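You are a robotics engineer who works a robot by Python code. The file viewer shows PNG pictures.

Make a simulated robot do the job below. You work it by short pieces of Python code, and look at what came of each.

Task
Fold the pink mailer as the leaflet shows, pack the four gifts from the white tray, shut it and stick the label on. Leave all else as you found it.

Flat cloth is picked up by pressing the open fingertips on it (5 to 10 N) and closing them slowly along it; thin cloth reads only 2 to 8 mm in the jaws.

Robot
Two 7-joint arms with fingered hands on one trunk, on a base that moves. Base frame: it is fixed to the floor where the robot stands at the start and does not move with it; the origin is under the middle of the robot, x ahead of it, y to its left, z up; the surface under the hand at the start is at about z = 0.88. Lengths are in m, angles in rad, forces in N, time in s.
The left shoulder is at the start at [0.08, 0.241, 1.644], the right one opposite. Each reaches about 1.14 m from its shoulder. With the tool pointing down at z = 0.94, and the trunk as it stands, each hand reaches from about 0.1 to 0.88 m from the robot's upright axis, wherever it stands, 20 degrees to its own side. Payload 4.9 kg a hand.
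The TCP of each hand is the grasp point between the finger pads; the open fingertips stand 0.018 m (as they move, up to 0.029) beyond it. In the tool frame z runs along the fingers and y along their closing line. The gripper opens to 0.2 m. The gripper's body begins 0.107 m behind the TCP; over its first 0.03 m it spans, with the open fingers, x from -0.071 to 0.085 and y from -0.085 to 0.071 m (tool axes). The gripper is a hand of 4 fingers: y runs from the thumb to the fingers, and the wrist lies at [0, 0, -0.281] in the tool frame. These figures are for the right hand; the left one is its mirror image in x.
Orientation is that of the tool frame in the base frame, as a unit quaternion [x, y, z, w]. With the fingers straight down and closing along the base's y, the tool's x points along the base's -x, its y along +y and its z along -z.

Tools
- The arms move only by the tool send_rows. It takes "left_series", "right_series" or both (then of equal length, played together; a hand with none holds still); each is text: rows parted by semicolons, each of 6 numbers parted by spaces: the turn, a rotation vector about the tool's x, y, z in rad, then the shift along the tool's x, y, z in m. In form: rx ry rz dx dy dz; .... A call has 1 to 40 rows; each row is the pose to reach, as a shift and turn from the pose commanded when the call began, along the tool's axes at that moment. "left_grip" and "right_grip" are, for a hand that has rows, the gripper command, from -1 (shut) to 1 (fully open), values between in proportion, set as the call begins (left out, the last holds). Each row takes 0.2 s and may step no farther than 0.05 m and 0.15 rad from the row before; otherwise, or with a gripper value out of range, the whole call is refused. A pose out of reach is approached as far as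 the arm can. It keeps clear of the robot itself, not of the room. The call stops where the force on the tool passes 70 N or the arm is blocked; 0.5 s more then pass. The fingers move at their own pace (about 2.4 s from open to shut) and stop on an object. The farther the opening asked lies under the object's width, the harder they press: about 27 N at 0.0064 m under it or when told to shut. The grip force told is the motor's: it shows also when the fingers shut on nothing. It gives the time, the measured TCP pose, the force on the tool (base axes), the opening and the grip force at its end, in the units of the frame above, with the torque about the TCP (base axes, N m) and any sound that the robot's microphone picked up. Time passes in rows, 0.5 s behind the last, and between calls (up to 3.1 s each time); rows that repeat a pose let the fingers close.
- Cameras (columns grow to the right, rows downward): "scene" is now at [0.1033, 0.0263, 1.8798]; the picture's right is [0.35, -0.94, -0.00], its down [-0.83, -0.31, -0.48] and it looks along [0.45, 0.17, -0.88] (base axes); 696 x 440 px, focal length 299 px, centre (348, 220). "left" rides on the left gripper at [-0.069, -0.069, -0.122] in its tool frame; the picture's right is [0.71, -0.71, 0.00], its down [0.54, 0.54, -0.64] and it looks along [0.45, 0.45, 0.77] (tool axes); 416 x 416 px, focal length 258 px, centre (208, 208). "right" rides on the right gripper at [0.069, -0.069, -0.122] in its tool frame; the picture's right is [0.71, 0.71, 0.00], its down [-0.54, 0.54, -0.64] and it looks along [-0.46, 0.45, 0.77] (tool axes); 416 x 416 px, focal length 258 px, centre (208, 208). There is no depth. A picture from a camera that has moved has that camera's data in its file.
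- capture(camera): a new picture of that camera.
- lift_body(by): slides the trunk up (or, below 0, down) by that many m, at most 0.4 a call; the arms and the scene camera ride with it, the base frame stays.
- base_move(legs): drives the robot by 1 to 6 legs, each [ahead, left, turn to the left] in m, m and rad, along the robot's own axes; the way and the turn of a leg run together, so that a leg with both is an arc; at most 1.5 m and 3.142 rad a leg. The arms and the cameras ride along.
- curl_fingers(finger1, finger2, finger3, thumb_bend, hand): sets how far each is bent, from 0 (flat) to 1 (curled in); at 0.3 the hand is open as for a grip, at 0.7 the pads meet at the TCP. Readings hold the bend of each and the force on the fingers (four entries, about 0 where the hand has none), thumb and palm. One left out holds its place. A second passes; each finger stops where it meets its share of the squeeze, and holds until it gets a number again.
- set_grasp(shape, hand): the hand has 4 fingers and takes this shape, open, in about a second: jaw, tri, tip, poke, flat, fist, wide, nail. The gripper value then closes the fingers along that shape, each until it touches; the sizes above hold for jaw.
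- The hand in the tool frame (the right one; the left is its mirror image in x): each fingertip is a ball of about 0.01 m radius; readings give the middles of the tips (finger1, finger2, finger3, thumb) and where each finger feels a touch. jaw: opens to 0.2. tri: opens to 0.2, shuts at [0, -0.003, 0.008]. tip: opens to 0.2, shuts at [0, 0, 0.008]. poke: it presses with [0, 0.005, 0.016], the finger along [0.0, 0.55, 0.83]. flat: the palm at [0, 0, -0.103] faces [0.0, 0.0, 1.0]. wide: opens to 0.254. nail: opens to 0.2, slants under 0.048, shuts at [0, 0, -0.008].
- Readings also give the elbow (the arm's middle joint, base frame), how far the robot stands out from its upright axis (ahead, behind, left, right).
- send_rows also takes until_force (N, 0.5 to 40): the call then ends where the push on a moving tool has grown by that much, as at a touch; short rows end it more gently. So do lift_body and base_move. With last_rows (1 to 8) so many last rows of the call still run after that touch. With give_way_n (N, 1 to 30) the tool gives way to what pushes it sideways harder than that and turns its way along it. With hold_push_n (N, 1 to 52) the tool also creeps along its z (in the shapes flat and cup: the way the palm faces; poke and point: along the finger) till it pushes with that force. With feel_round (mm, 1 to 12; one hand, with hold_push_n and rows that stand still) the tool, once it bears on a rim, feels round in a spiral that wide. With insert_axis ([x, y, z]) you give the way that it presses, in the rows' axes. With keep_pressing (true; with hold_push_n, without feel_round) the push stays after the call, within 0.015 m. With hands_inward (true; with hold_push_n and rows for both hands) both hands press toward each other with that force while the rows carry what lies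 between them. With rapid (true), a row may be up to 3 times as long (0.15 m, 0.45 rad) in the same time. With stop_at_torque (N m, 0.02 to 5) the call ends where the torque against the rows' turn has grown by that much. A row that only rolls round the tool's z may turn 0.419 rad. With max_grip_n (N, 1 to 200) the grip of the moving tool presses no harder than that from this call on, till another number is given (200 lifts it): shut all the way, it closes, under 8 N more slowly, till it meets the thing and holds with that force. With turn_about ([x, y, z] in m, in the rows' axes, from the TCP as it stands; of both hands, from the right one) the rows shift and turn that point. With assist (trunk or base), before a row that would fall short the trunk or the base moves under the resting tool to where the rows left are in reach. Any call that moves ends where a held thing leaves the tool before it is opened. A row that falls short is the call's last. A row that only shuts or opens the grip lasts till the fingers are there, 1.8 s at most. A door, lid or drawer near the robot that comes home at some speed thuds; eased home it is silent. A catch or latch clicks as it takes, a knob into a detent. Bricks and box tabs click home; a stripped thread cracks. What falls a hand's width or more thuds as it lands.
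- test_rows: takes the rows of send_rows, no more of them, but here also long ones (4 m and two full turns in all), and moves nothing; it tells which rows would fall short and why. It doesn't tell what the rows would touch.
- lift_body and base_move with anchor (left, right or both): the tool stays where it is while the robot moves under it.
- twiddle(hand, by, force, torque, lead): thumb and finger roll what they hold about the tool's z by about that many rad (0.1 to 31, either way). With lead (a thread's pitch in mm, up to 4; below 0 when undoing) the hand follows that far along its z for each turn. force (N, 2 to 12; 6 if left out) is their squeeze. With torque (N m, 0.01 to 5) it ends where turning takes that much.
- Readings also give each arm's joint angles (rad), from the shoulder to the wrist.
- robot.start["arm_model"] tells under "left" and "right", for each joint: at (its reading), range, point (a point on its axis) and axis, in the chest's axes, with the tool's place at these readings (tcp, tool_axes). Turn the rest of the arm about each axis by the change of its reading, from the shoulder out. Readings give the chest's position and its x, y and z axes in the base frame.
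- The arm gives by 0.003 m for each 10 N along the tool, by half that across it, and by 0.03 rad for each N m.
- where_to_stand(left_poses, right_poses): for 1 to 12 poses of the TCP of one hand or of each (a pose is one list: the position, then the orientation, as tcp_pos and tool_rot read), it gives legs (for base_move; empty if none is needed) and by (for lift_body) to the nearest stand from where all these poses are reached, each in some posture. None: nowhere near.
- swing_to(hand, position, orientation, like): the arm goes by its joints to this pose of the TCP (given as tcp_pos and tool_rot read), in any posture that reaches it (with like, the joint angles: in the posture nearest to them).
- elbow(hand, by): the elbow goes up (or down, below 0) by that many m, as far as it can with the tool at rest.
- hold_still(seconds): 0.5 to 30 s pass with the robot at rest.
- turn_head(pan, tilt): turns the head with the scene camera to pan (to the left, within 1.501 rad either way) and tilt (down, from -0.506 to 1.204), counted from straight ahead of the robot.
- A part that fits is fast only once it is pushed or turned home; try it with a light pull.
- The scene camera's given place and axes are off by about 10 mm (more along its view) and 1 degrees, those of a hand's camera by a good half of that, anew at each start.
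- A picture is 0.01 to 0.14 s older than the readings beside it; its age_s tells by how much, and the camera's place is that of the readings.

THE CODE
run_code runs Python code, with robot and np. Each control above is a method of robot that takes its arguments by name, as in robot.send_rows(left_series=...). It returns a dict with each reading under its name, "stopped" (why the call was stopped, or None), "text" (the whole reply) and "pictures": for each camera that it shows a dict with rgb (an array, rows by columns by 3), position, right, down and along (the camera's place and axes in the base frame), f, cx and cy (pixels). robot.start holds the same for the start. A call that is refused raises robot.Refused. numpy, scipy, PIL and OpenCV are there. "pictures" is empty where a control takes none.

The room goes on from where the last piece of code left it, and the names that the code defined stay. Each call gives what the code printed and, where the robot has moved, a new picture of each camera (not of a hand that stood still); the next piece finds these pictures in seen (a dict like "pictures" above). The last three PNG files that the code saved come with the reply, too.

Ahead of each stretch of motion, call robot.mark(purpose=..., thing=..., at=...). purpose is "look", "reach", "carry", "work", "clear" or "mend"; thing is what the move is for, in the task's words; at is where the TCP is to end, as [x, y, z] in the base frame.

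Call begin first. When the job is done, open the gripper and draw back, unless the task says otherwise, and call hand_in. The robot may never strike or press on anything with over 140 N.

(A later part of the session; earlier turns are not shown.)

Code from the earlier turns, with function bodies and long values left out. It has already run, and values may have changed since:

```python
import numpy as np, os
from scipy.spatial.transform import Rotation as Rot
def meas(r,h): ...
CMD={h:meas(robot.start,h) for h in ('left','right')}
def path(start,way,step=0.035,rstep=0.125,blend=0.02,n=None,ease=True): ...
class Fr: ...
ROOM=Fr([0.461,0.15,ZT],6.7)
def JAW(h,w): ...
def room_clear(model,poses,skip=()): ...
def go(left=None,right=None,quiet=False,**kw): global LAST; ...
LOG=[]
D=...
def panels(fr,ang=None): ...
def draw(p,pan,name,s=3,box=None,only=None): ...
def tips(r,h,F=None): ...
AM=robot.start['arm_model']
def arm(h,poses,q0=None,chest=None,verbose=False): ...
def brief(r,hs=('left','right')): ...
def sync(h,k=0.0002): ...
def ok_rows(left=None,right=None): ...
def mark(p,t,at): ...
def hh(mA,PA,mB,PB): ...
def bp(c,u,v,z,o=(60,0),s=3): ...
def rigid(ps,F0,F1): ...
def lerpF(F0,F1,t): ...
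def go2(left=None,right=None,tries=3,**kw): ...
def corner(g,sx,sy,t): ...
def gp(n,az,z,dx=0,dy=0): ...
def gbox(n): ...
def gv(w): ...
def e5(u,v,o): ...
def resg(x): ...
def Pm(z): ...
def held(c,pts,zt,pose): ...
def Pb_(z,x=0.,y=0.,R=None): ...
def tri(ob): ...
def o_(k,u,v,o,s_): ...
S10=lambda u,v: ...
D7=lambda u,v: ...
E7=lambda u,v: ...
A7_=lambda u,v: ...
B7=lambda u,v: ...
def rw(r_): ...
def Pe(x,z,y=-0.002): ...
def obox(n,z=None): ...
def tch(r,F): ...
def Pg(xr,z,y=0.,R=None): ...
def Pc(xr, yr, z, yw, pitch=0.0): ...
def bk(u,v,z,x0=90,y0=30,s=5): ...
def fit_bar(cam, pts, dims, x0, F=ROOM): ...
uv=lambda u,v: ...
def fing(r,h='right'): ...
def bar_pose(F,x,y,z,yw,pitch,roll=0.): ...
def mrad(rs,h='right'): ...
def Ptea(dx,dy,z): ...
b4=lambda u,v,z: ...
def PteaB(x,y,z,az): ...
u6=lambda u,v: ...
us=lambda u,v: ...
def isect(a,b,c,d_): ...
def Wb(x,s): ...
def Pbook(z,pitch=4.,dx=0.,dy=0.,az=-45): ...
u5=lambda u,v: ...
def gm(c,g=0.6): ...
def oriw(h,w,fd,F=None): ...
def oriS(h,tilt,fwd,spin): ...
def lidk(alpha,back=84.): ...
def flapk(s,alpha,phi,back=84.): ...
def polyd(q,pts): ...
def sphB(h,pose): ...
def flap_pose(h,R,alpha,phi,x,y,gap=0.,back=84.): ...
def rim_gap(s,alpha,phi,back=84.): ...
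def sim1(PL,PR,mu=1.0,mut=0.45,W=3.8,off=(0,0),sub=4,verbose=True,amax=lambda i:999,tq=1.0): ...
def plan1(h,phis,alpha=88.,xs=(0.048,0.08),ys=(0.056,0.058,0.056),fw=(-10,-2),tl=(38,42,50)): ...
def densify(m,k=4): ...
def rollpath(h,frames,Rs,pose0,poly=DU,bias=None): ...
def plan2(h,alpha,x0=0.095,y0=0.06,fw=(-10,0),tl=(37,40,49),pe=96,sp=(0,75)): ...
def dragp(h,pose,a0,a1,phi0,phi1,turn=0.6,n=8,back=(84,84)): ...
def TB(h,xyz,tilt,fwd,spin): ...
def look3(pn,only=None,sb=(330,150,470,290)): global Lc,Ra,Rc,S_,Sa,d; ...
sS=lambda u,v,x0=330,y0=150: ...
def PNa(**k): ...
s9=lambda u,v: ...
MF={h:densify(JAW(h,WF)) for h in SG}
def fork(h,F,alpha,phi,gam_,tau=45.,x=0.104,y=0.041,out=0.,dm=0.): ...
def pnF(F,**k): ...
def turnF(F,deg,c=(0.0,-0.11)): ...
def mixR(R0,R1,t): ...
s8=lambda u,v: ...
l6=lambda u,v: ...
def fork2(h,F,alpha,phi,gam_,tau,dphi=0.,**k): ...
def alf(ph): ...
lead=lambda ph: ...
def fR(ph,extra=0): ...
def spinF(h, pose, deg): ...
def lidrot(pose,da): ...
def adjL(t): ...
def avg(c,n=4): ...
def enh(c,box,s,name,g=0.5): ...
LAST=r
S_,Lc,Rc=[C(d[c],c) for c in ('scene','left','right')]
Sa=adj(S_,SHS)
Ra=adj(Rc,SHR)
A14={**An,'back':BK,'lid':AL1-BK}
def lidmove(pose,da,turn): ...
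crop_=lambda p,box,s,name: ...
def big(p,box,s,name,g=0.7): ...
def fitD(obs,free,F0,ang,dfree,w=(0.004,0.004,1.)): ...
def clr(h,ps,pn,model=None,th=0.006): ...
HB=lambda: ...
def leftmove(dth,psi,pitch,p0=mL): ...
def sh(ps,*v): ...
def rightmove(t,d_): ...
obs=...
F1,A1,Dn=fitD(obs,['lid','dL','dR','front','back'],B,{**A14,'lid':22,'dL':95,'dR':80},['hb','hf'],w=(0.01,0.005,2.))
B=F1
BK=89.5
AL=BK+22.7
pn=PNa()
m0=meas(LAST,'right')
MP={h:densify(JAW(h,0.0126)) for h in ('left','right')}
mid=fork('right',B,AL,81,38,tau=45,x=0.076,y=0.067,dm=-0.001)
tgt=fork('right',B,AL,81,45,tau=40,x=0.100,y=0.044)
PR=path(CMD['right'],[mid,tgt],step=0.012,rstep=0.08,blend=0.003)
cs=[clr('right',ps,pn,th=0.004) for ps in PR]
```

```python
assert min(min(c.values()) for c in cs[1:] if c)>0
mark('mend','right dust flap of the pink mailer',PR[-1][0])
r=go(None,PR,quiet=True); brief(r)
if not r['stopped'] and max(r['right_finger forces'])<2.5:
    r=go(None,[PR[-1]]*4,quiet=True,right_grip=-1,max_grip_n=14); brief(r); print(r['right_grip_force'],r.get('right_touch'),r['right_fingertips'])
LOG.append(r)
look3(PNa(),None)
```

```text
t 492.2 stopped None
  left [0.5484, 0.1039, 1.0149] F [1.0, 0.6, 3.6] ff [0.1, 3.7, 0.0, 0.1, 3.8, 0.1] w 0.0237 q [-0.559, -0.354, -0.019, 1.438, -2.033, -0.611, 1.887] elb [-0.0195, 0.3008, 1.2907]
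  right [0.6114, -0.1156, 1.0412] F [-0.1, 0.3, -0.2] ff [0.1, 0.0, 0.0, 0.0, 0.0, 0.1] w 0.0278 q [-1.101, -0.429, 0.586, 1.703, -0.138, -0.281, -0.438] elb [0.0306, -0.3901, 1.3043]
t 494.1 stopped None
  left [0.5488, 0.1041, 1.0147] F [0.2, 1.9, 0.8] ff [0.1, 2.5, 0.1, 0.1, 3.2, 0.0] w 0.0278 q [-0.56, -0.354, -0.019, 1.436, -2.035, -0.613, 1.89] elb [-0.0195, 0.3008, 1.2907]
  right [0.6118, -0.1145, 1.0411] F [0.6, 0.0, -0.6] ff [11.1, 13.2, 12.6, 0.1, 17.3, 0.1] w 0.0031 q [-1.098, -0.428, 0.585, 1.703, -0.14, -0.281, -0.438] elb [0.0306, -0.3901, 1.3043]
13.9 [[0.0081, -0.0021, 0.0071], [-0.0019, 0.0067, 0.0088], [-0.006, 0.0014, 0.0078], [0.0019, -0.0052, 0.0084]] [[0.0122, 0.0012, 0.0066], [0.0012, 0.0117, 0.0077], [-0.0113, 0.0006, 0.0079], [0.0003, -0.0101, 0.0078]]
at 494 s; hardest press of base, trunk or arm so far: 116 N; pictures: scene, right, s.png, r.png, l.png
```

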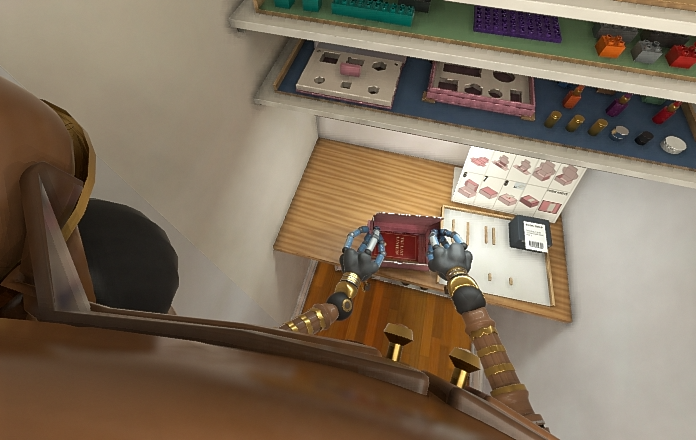

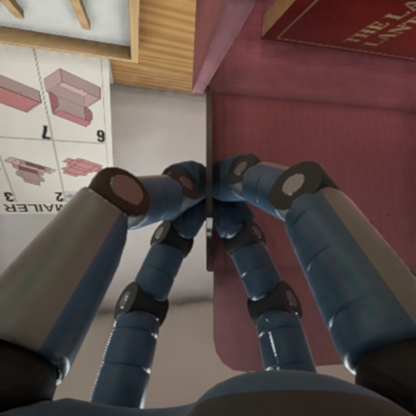

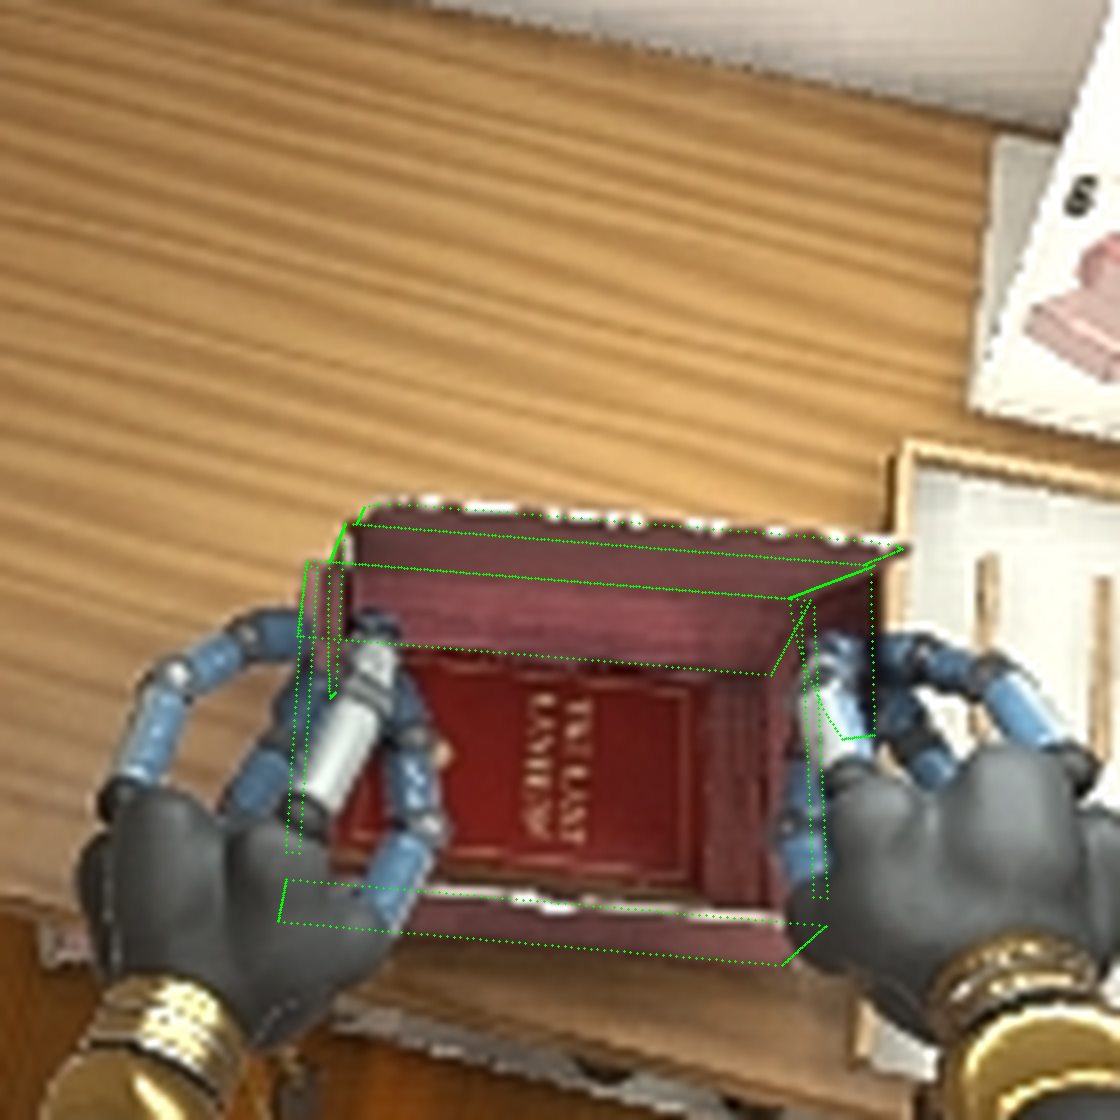

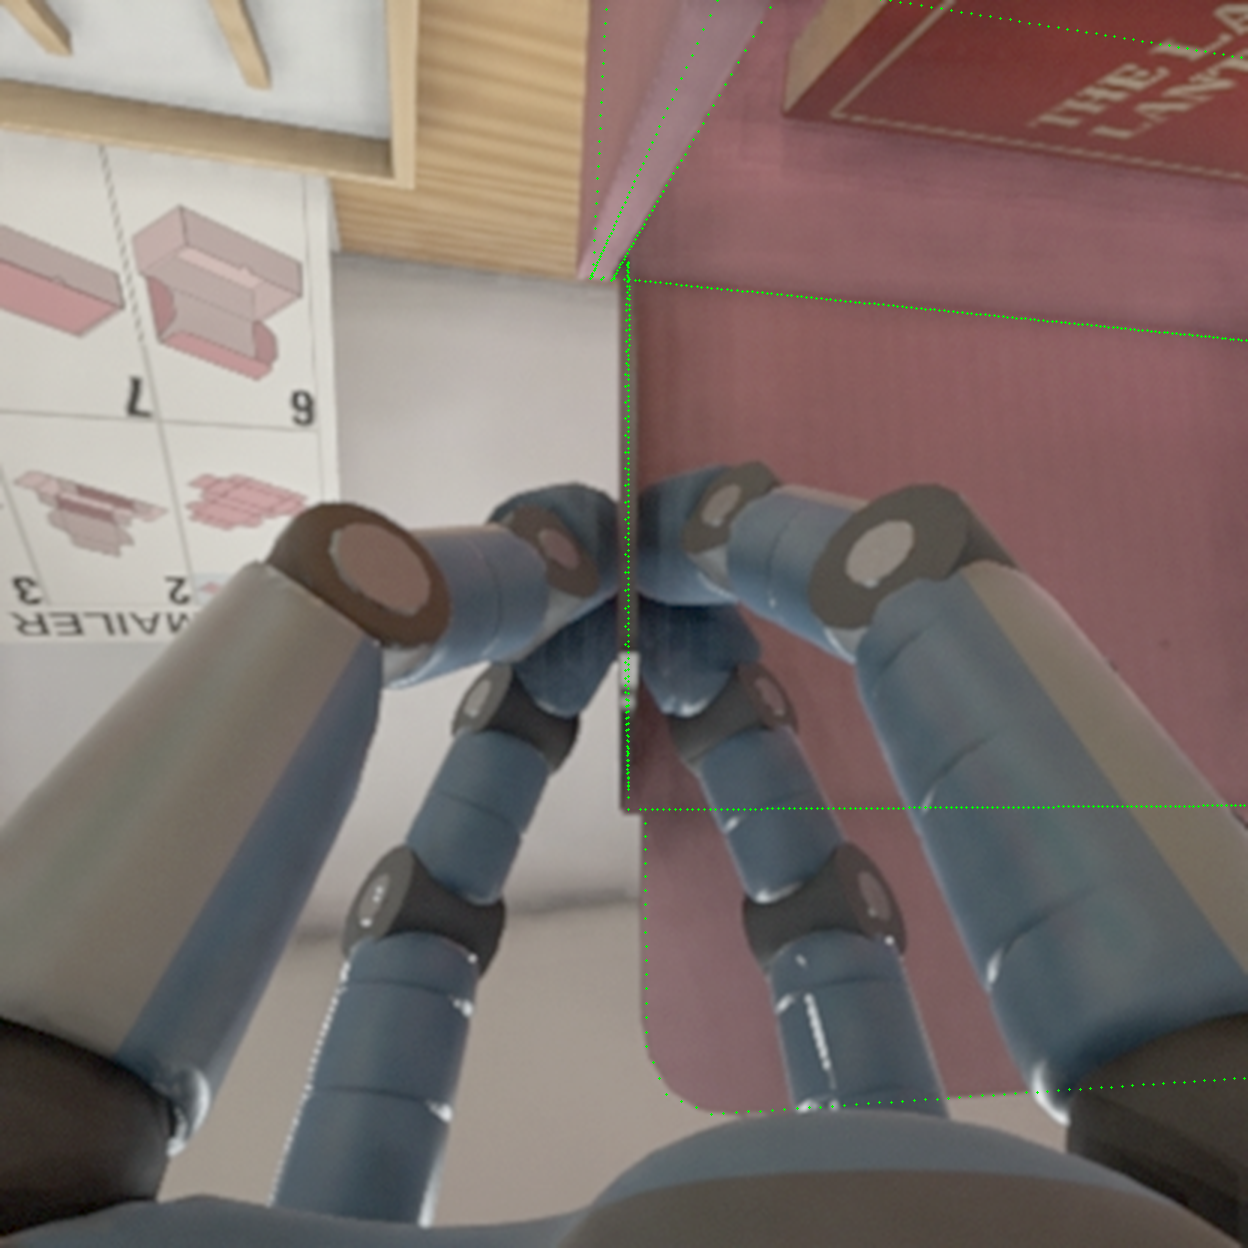

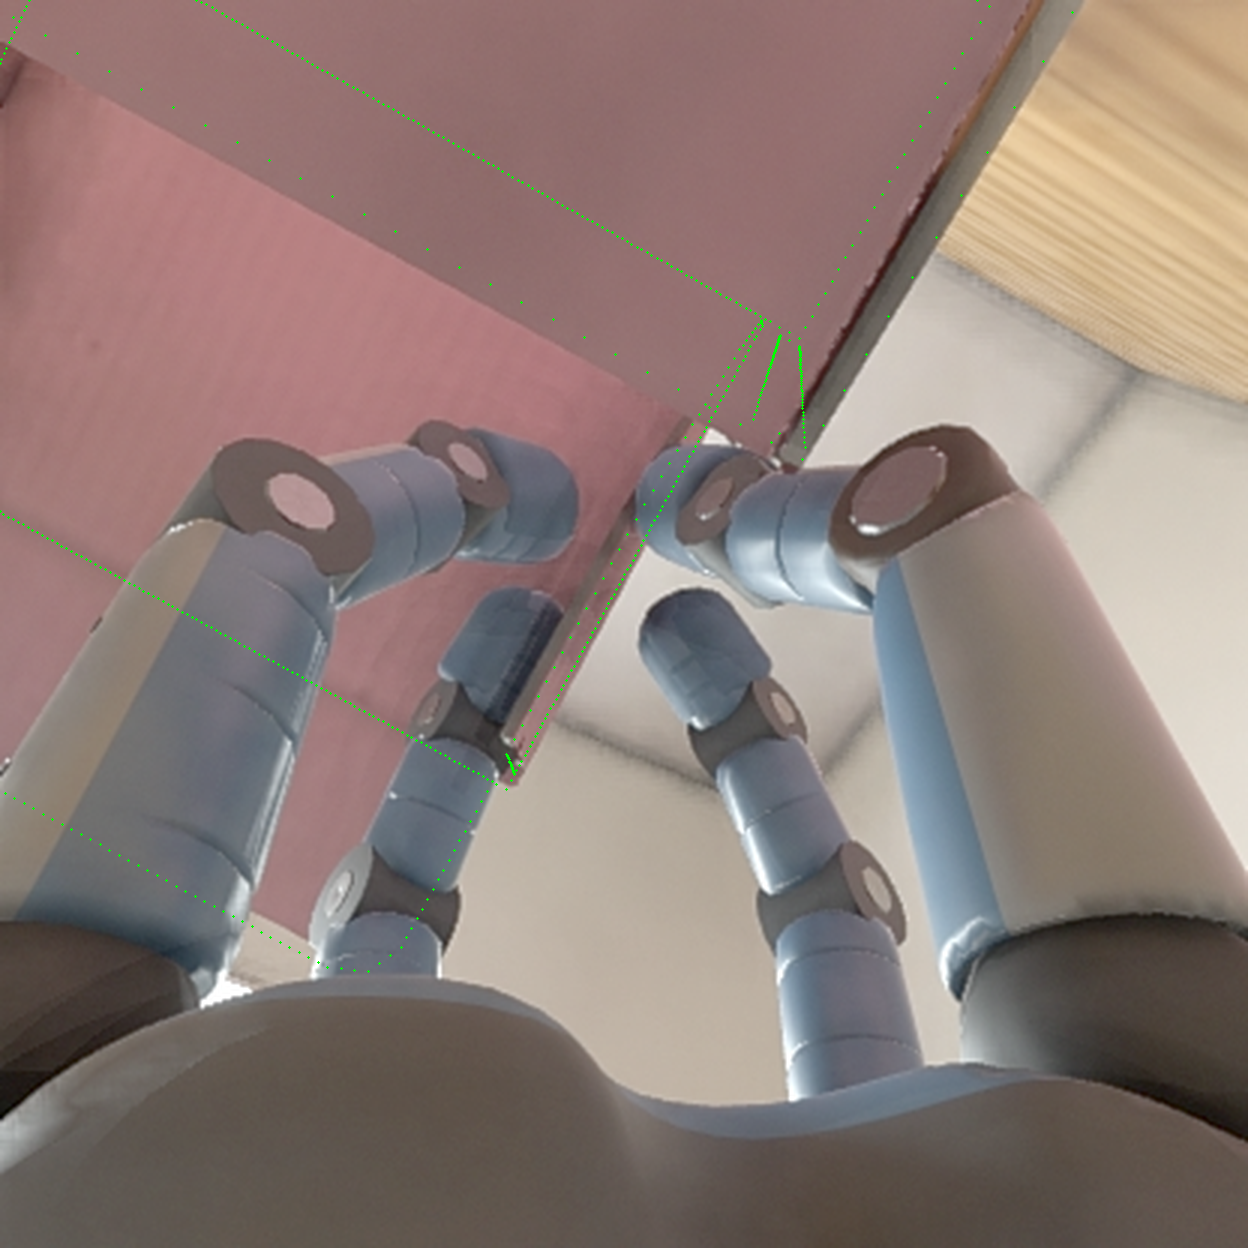

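```python
print(LAST['left_mean force'],LAST['right_mean force'],LAST['left_moment'],LAST['right_moment'])
N=14; tt=np.arange(1,N+1)/N
ph=81+10*np.clip(tt/0.25,0,1); al=AL+(130-AL)*np.clip((tt-0.15)/0.85,0,1)
PR=[fork('right',B,a_,p_,45,tau=40,x=0.100,y=0.044) for a_,p_ in zip(al,ph)]
mL=CMD['left']
g0=sh(spinF('left',mL,-22),0.001,-0.003,0.004)
g1=sh(g0,-0.006,0,0.001)
ax=-g0[1][:,2]
g2=(g1[0]+ax*0.035+B.R@np.array([0,0,0.004]),g1[1])
PL=path(mL,[g0],n=4,ease=False)+path(g0,[g1],n=6,ease=False)+path(g1,[g2],n=4,ease=False)
for k in range(N):
    pn=PNa(lid=al[k]-BK,dR=ph[k],dL=90); print(k,round(al[k],1),clr('left',PL[k],pn,th=0.005),'|',{q:v for q,v in clr('right',PR[k],pn,MP['right'],th=0.006).items() if q[0]!='dR'})
print(arm('left',PL),arm('right',PR),room_clear(MF['left'],PL),room_clear(MP['right'],PR),hh(MF['left'],PL,MP['right'],PR))
```

```text
[0.66, 0.94, 1.72] [-0.03, 0.21, 0.12] [0.15, 0.09, 0.07] [-0.08, -0.03, 0.01]
0 112.2 {('dL', 'f2m'): 0.0003, ('dL', 'f2d'): -0.0002, ('dL', 'thd'): -0.0031, ('sL', 'thm'): 0.0047, ('rL', 'thm'): 0.0047} | {}
1 112.2 {('dL', 'f2m'): 0.0046, ('dL', 'f2d'): 0.0025, ('dL', 'thd'): -0.0019} | {}
2 113.5 {('dL', 'f3d'): 0.0034, ('dL', 'thd'): -0.0008} | {}
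3 115.0 {('dL', 'f3d'): 0.0013, ('dL', 'thd'): 0.0001} | {}
4 116.5 {('dL', 'f3d'): 0.0013, ('dL', 'thd'): 0.0001} | {}
5 118.0 {('dL', 'f3d'): 0.0013, ('dL', 'thd'): 0.0001} | {}
6 119.5 {('dL', 'f3d'): 0.0013, ('dL', 'thd'): 0.0001} | {}
7 121.0 {('dL', 'f3d'): 0.0013, ('dL', 'thd'): 0.0001} | {}
8 122.5 {('dL', 'f3d'): 0.0013, ('dL', 'thd'): 0.0001} | {}
9 124.0 {('dL', 'f3d'): 0.0013, ('dL', 'thd'): 0.0001} | {}
10 125.5 {('dL', 'f3d'): 0.0039, ('dL', 'f2d'): 0.0049, ('dL', 'thd'): 0.0027} | {}
11 127.0 {('dL', 'f2d'): 0.0022, ('dL', 'f1d'): 0.0034} | {}
12 128.5 {('dL', 'f2d'): -0.0004, ('dL', 'f1d'): 0.0008} | {}
13 130.0 {('dL', 'f2d'): -0.0002, ('dL', 'f1d'): -0.0018} | {}
{'margin': (0.73, 2, 13), 'err': np.float64(0.0), 'wall': np.float64(0.034), 'furn': np.float64(0.204), 'q': array([-0.49, -0.42, -0.09,  1.5 , -2.06, -0.62,  1.5 ])} {'margin': (0.76, 2, 0), 'err': np.float64(0.0001), 'wall': np.float64(0.263), 'furn': np.float64(0.195), 'q': array([ 0.08, -0.31, -0.18,  1.4 , -0.5 ,  0.33, -0.38])} {} {} (0.117, 'body', 'body', 6)
at 494 s; hardest press of base, trunk or arm so far: 116 N; pictures: none, as the robot has not moved
```

```python
g2=sh(g1,-0.062,0,0.008)
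PL=path(mL,[g0],n=4,ease=False)+path(g0,[g1],n=5,ease=False)+path(g1,[g2],n=5,ease=True)
cs=[clr('left',PL[k],PNa(lid=al[k]-BK,dR=ph[k],dL=90),th=0.005) for k in range(N)]
print(cs[9:]); a_=arm('left',PL); print(a_)
assert a_['wall']>0.02 and all(v>-0.001 for c in cs[3:] for v in c.values())
mark('work','lid of the pink mailer',PR[-1][0])
r=go(PL[:9],PR[:9],quiet=True); brief(r); print(r.get('right_mean force'),r['right_moment'],r['left_moment']); LOG.append(r)
look3(PNa(lid=al[8]-BK,dR=91,dL=90),None)
```

```text
[{('dL', 'f3d'): 0.0013, ('dL', 'thd'): 0.0001}, {('dL', 'f3d'): 0.0013, ('dL', 'thd'): 0.0001}, {('dL', 'f3d'): 0.0013, ('dL', 'thd'): 0.0003}, {('dL', 'thd'): 0.004}, {}]
{'margin': (0.72, 2, 13), 'err': np.float64(0.0), 'wall': np.float64(0.033), 'furn': np.float64(0.204), 'q': array([-0.48, -0.43, -0.16,  1.5 , -2.04, -0.68,  1.48])}
t 495.2 stopped stopped in row 4 (left hand): the held thing left the tool; the commanded pose is now the measured one
  left [0.5483, 0.1021, 1.0148] F [-0.8, 1.1, 0.5] ff [0.0, 0.0, 0.0, 0.0, 1.2, 0.0] w 0.0272 q [-0.546, -0.353, -0.026, 1.436, -2.051, -0.607, 1.733] elb [-0.0219, 0.3002, 1.2907]
  right [0.6095, -0.1105, 1.0418] F [-0.6, -0.4, 1.9] ff [13.3, 15.0, 13.1, 0.1, 20.6, 0.0] w 0.0035 q [-0.929, -0.384, 0.463, 1.714, -0.234, -0.312, -0.368] elb [0.0133, -0.3603, 1.2971]
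None [-0.07, 0.04, 0.03] [0.03, 0.03, 0.03]
at 495 s; hardest press of base, trunk or arm so far: 116 N; pictures: scene, right, left, s.png, r.png, l.png
```

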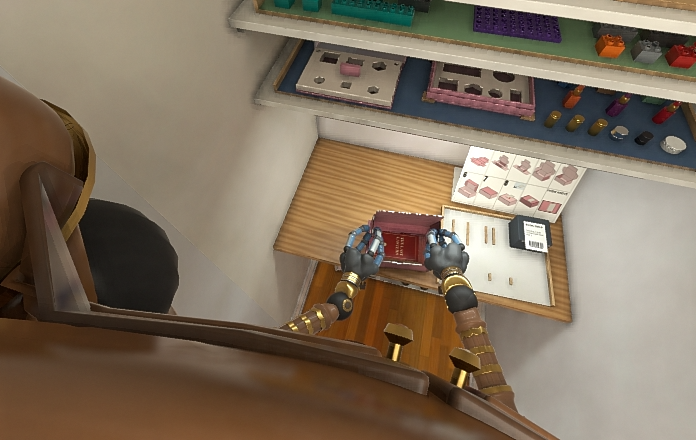

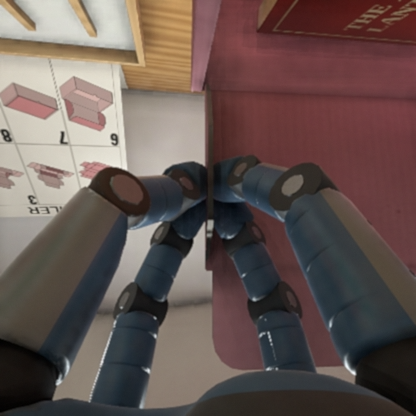

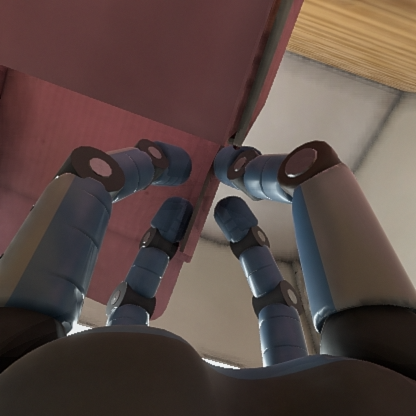

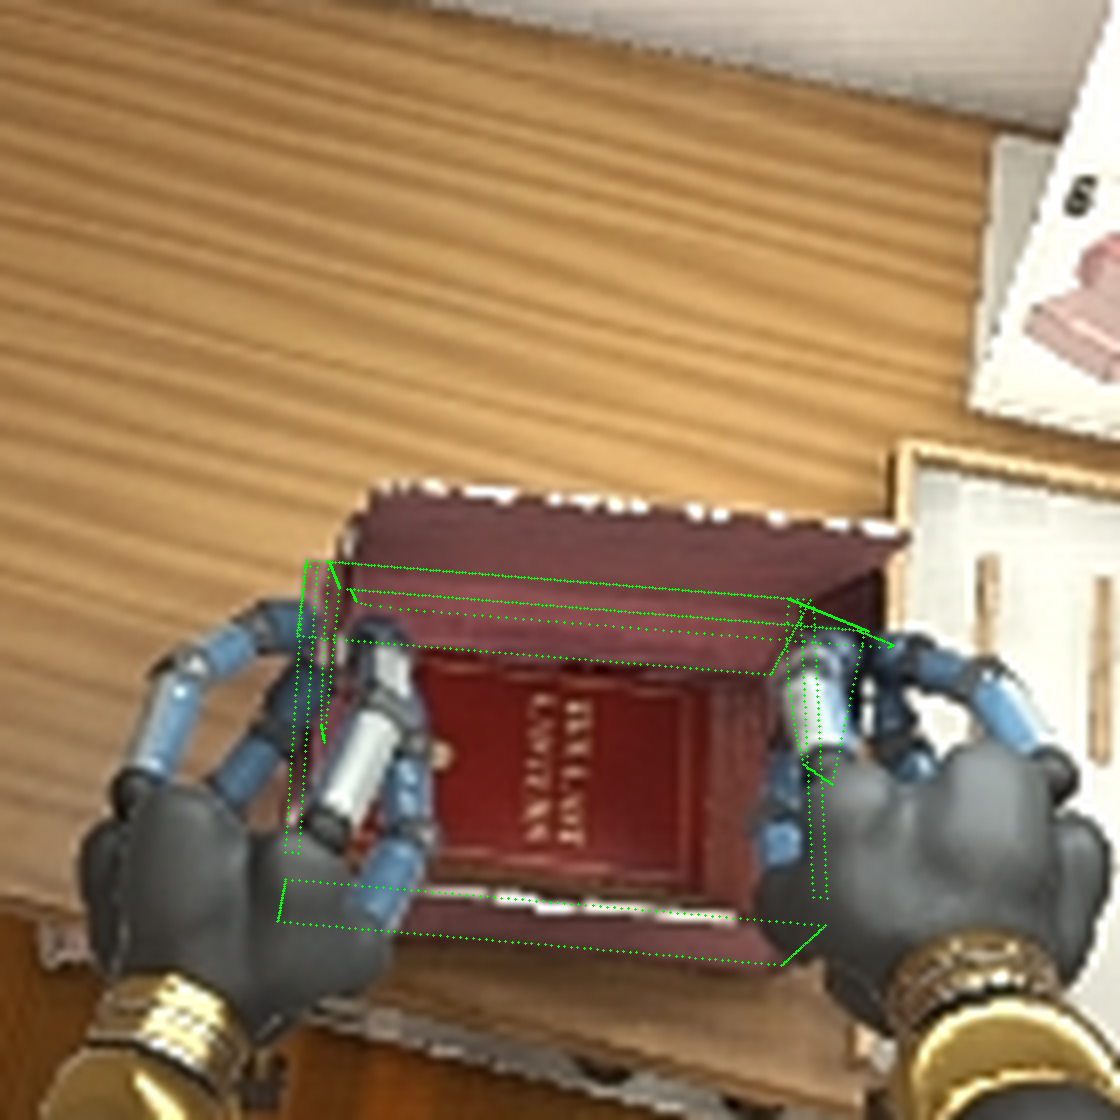

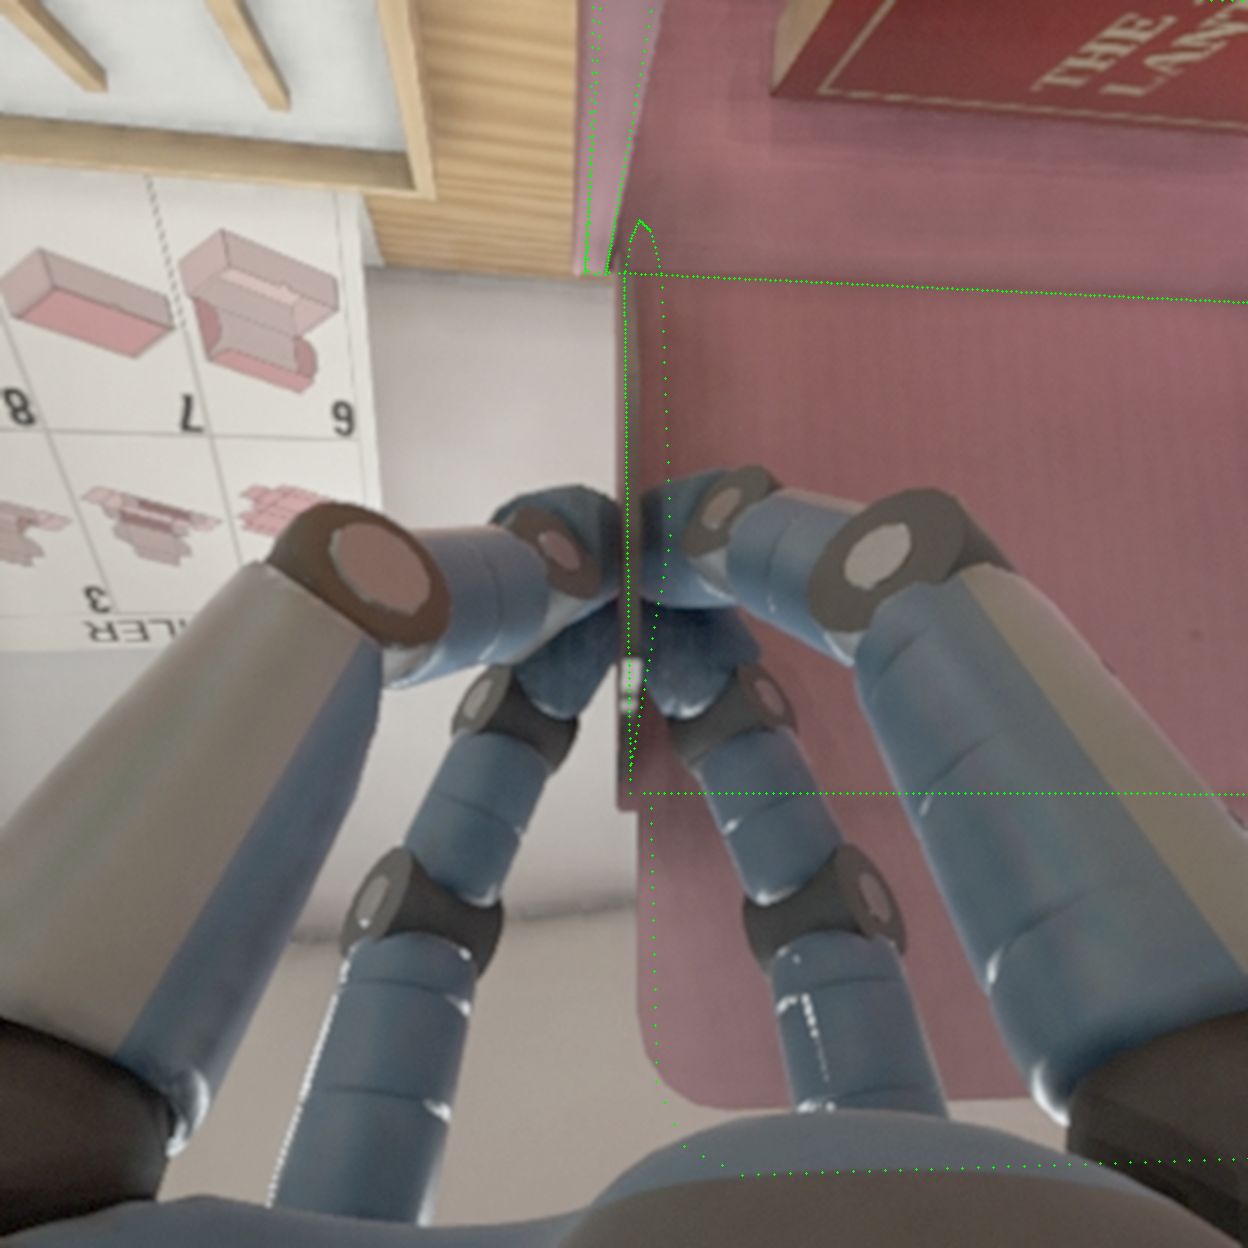

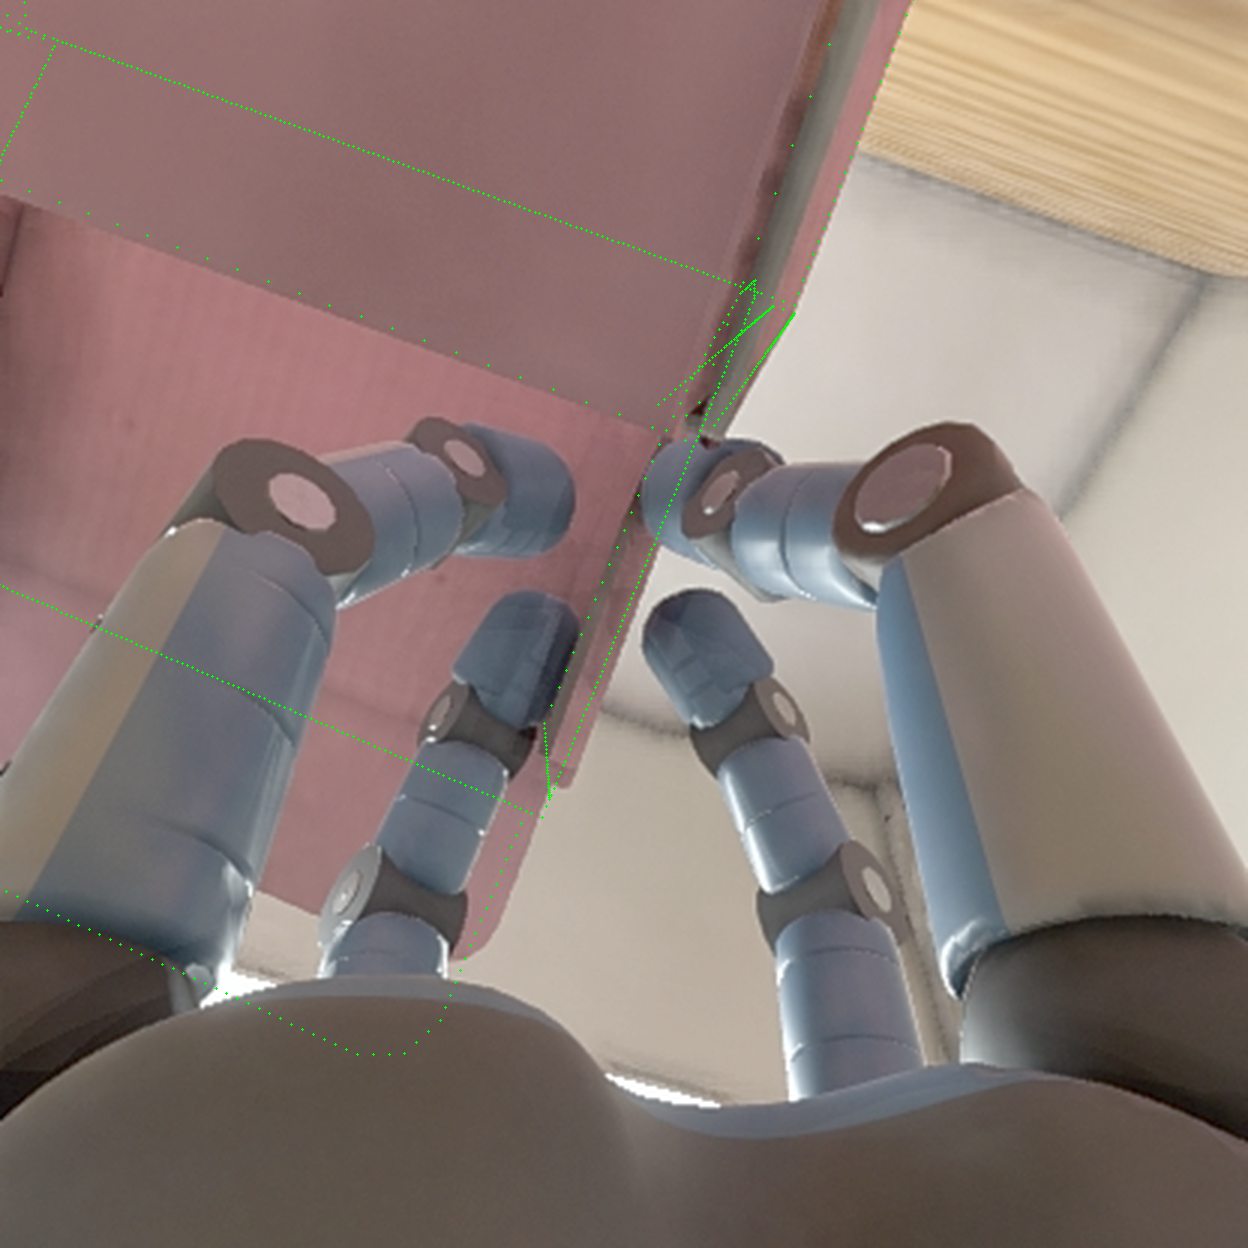

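```python
sync('left'); sync('right')
for h,P_ in (('left',PL),('right',PR)): print(h,[round(float(np.linalg.norm(p[0]-CMD[h][0])+0.1*Rot.from_matrix(p[1].T@CMD[h][1]).magnitude()),4) for p in P_[:5]])
assert ok_rows(PL[2:9],PR[2:9])
r=go2(PL[2:9],PR[2:9]); brief(r); print(r['right_moment'],r['left_moment']); LOG.append(r)
look3(PNa(lid=al[8]-BK,dR=91,dL=90),None)
```

```text
left [0.012, 0.0069, 0.0169, 0.0272, 0.0263]
right [0.0068, 0.0047, 0.012, 0.0178, 0.0216]
t 497.1 stopped None
  left [0.5486, 0.1002, 1.017] F [-0.7, 0.8, -1.0] ff [0.1, 0.0, 0.1, 0.0, 1.3, 0.0] w 0.0275 q [-0.504, -0.353, -0.056, 1.443, -2.047, -0.599, 1.503] elb [-0.0233, 0.2952, 1.2902]
  right [0.5976, -0.1079, 1.0238] F [-2.9, -1.6, 4.7] ff [14.6, 16.0, 13.9, 0.0, 23.2, 0.0] w 0.0033 q [-0.23, -0.335, -0.003, 1.557, -0.597, 0.056, -0.195] elb [-0.027, -0.2642, 1.2885]
[-0.07, -0.04, -0.02] [0.03, 0.04, 0.01]
at 497 s; hardest press of base, trunk or arm so far: 116 N; pictures: scene, right, left, s.png, r.png, l.png
```

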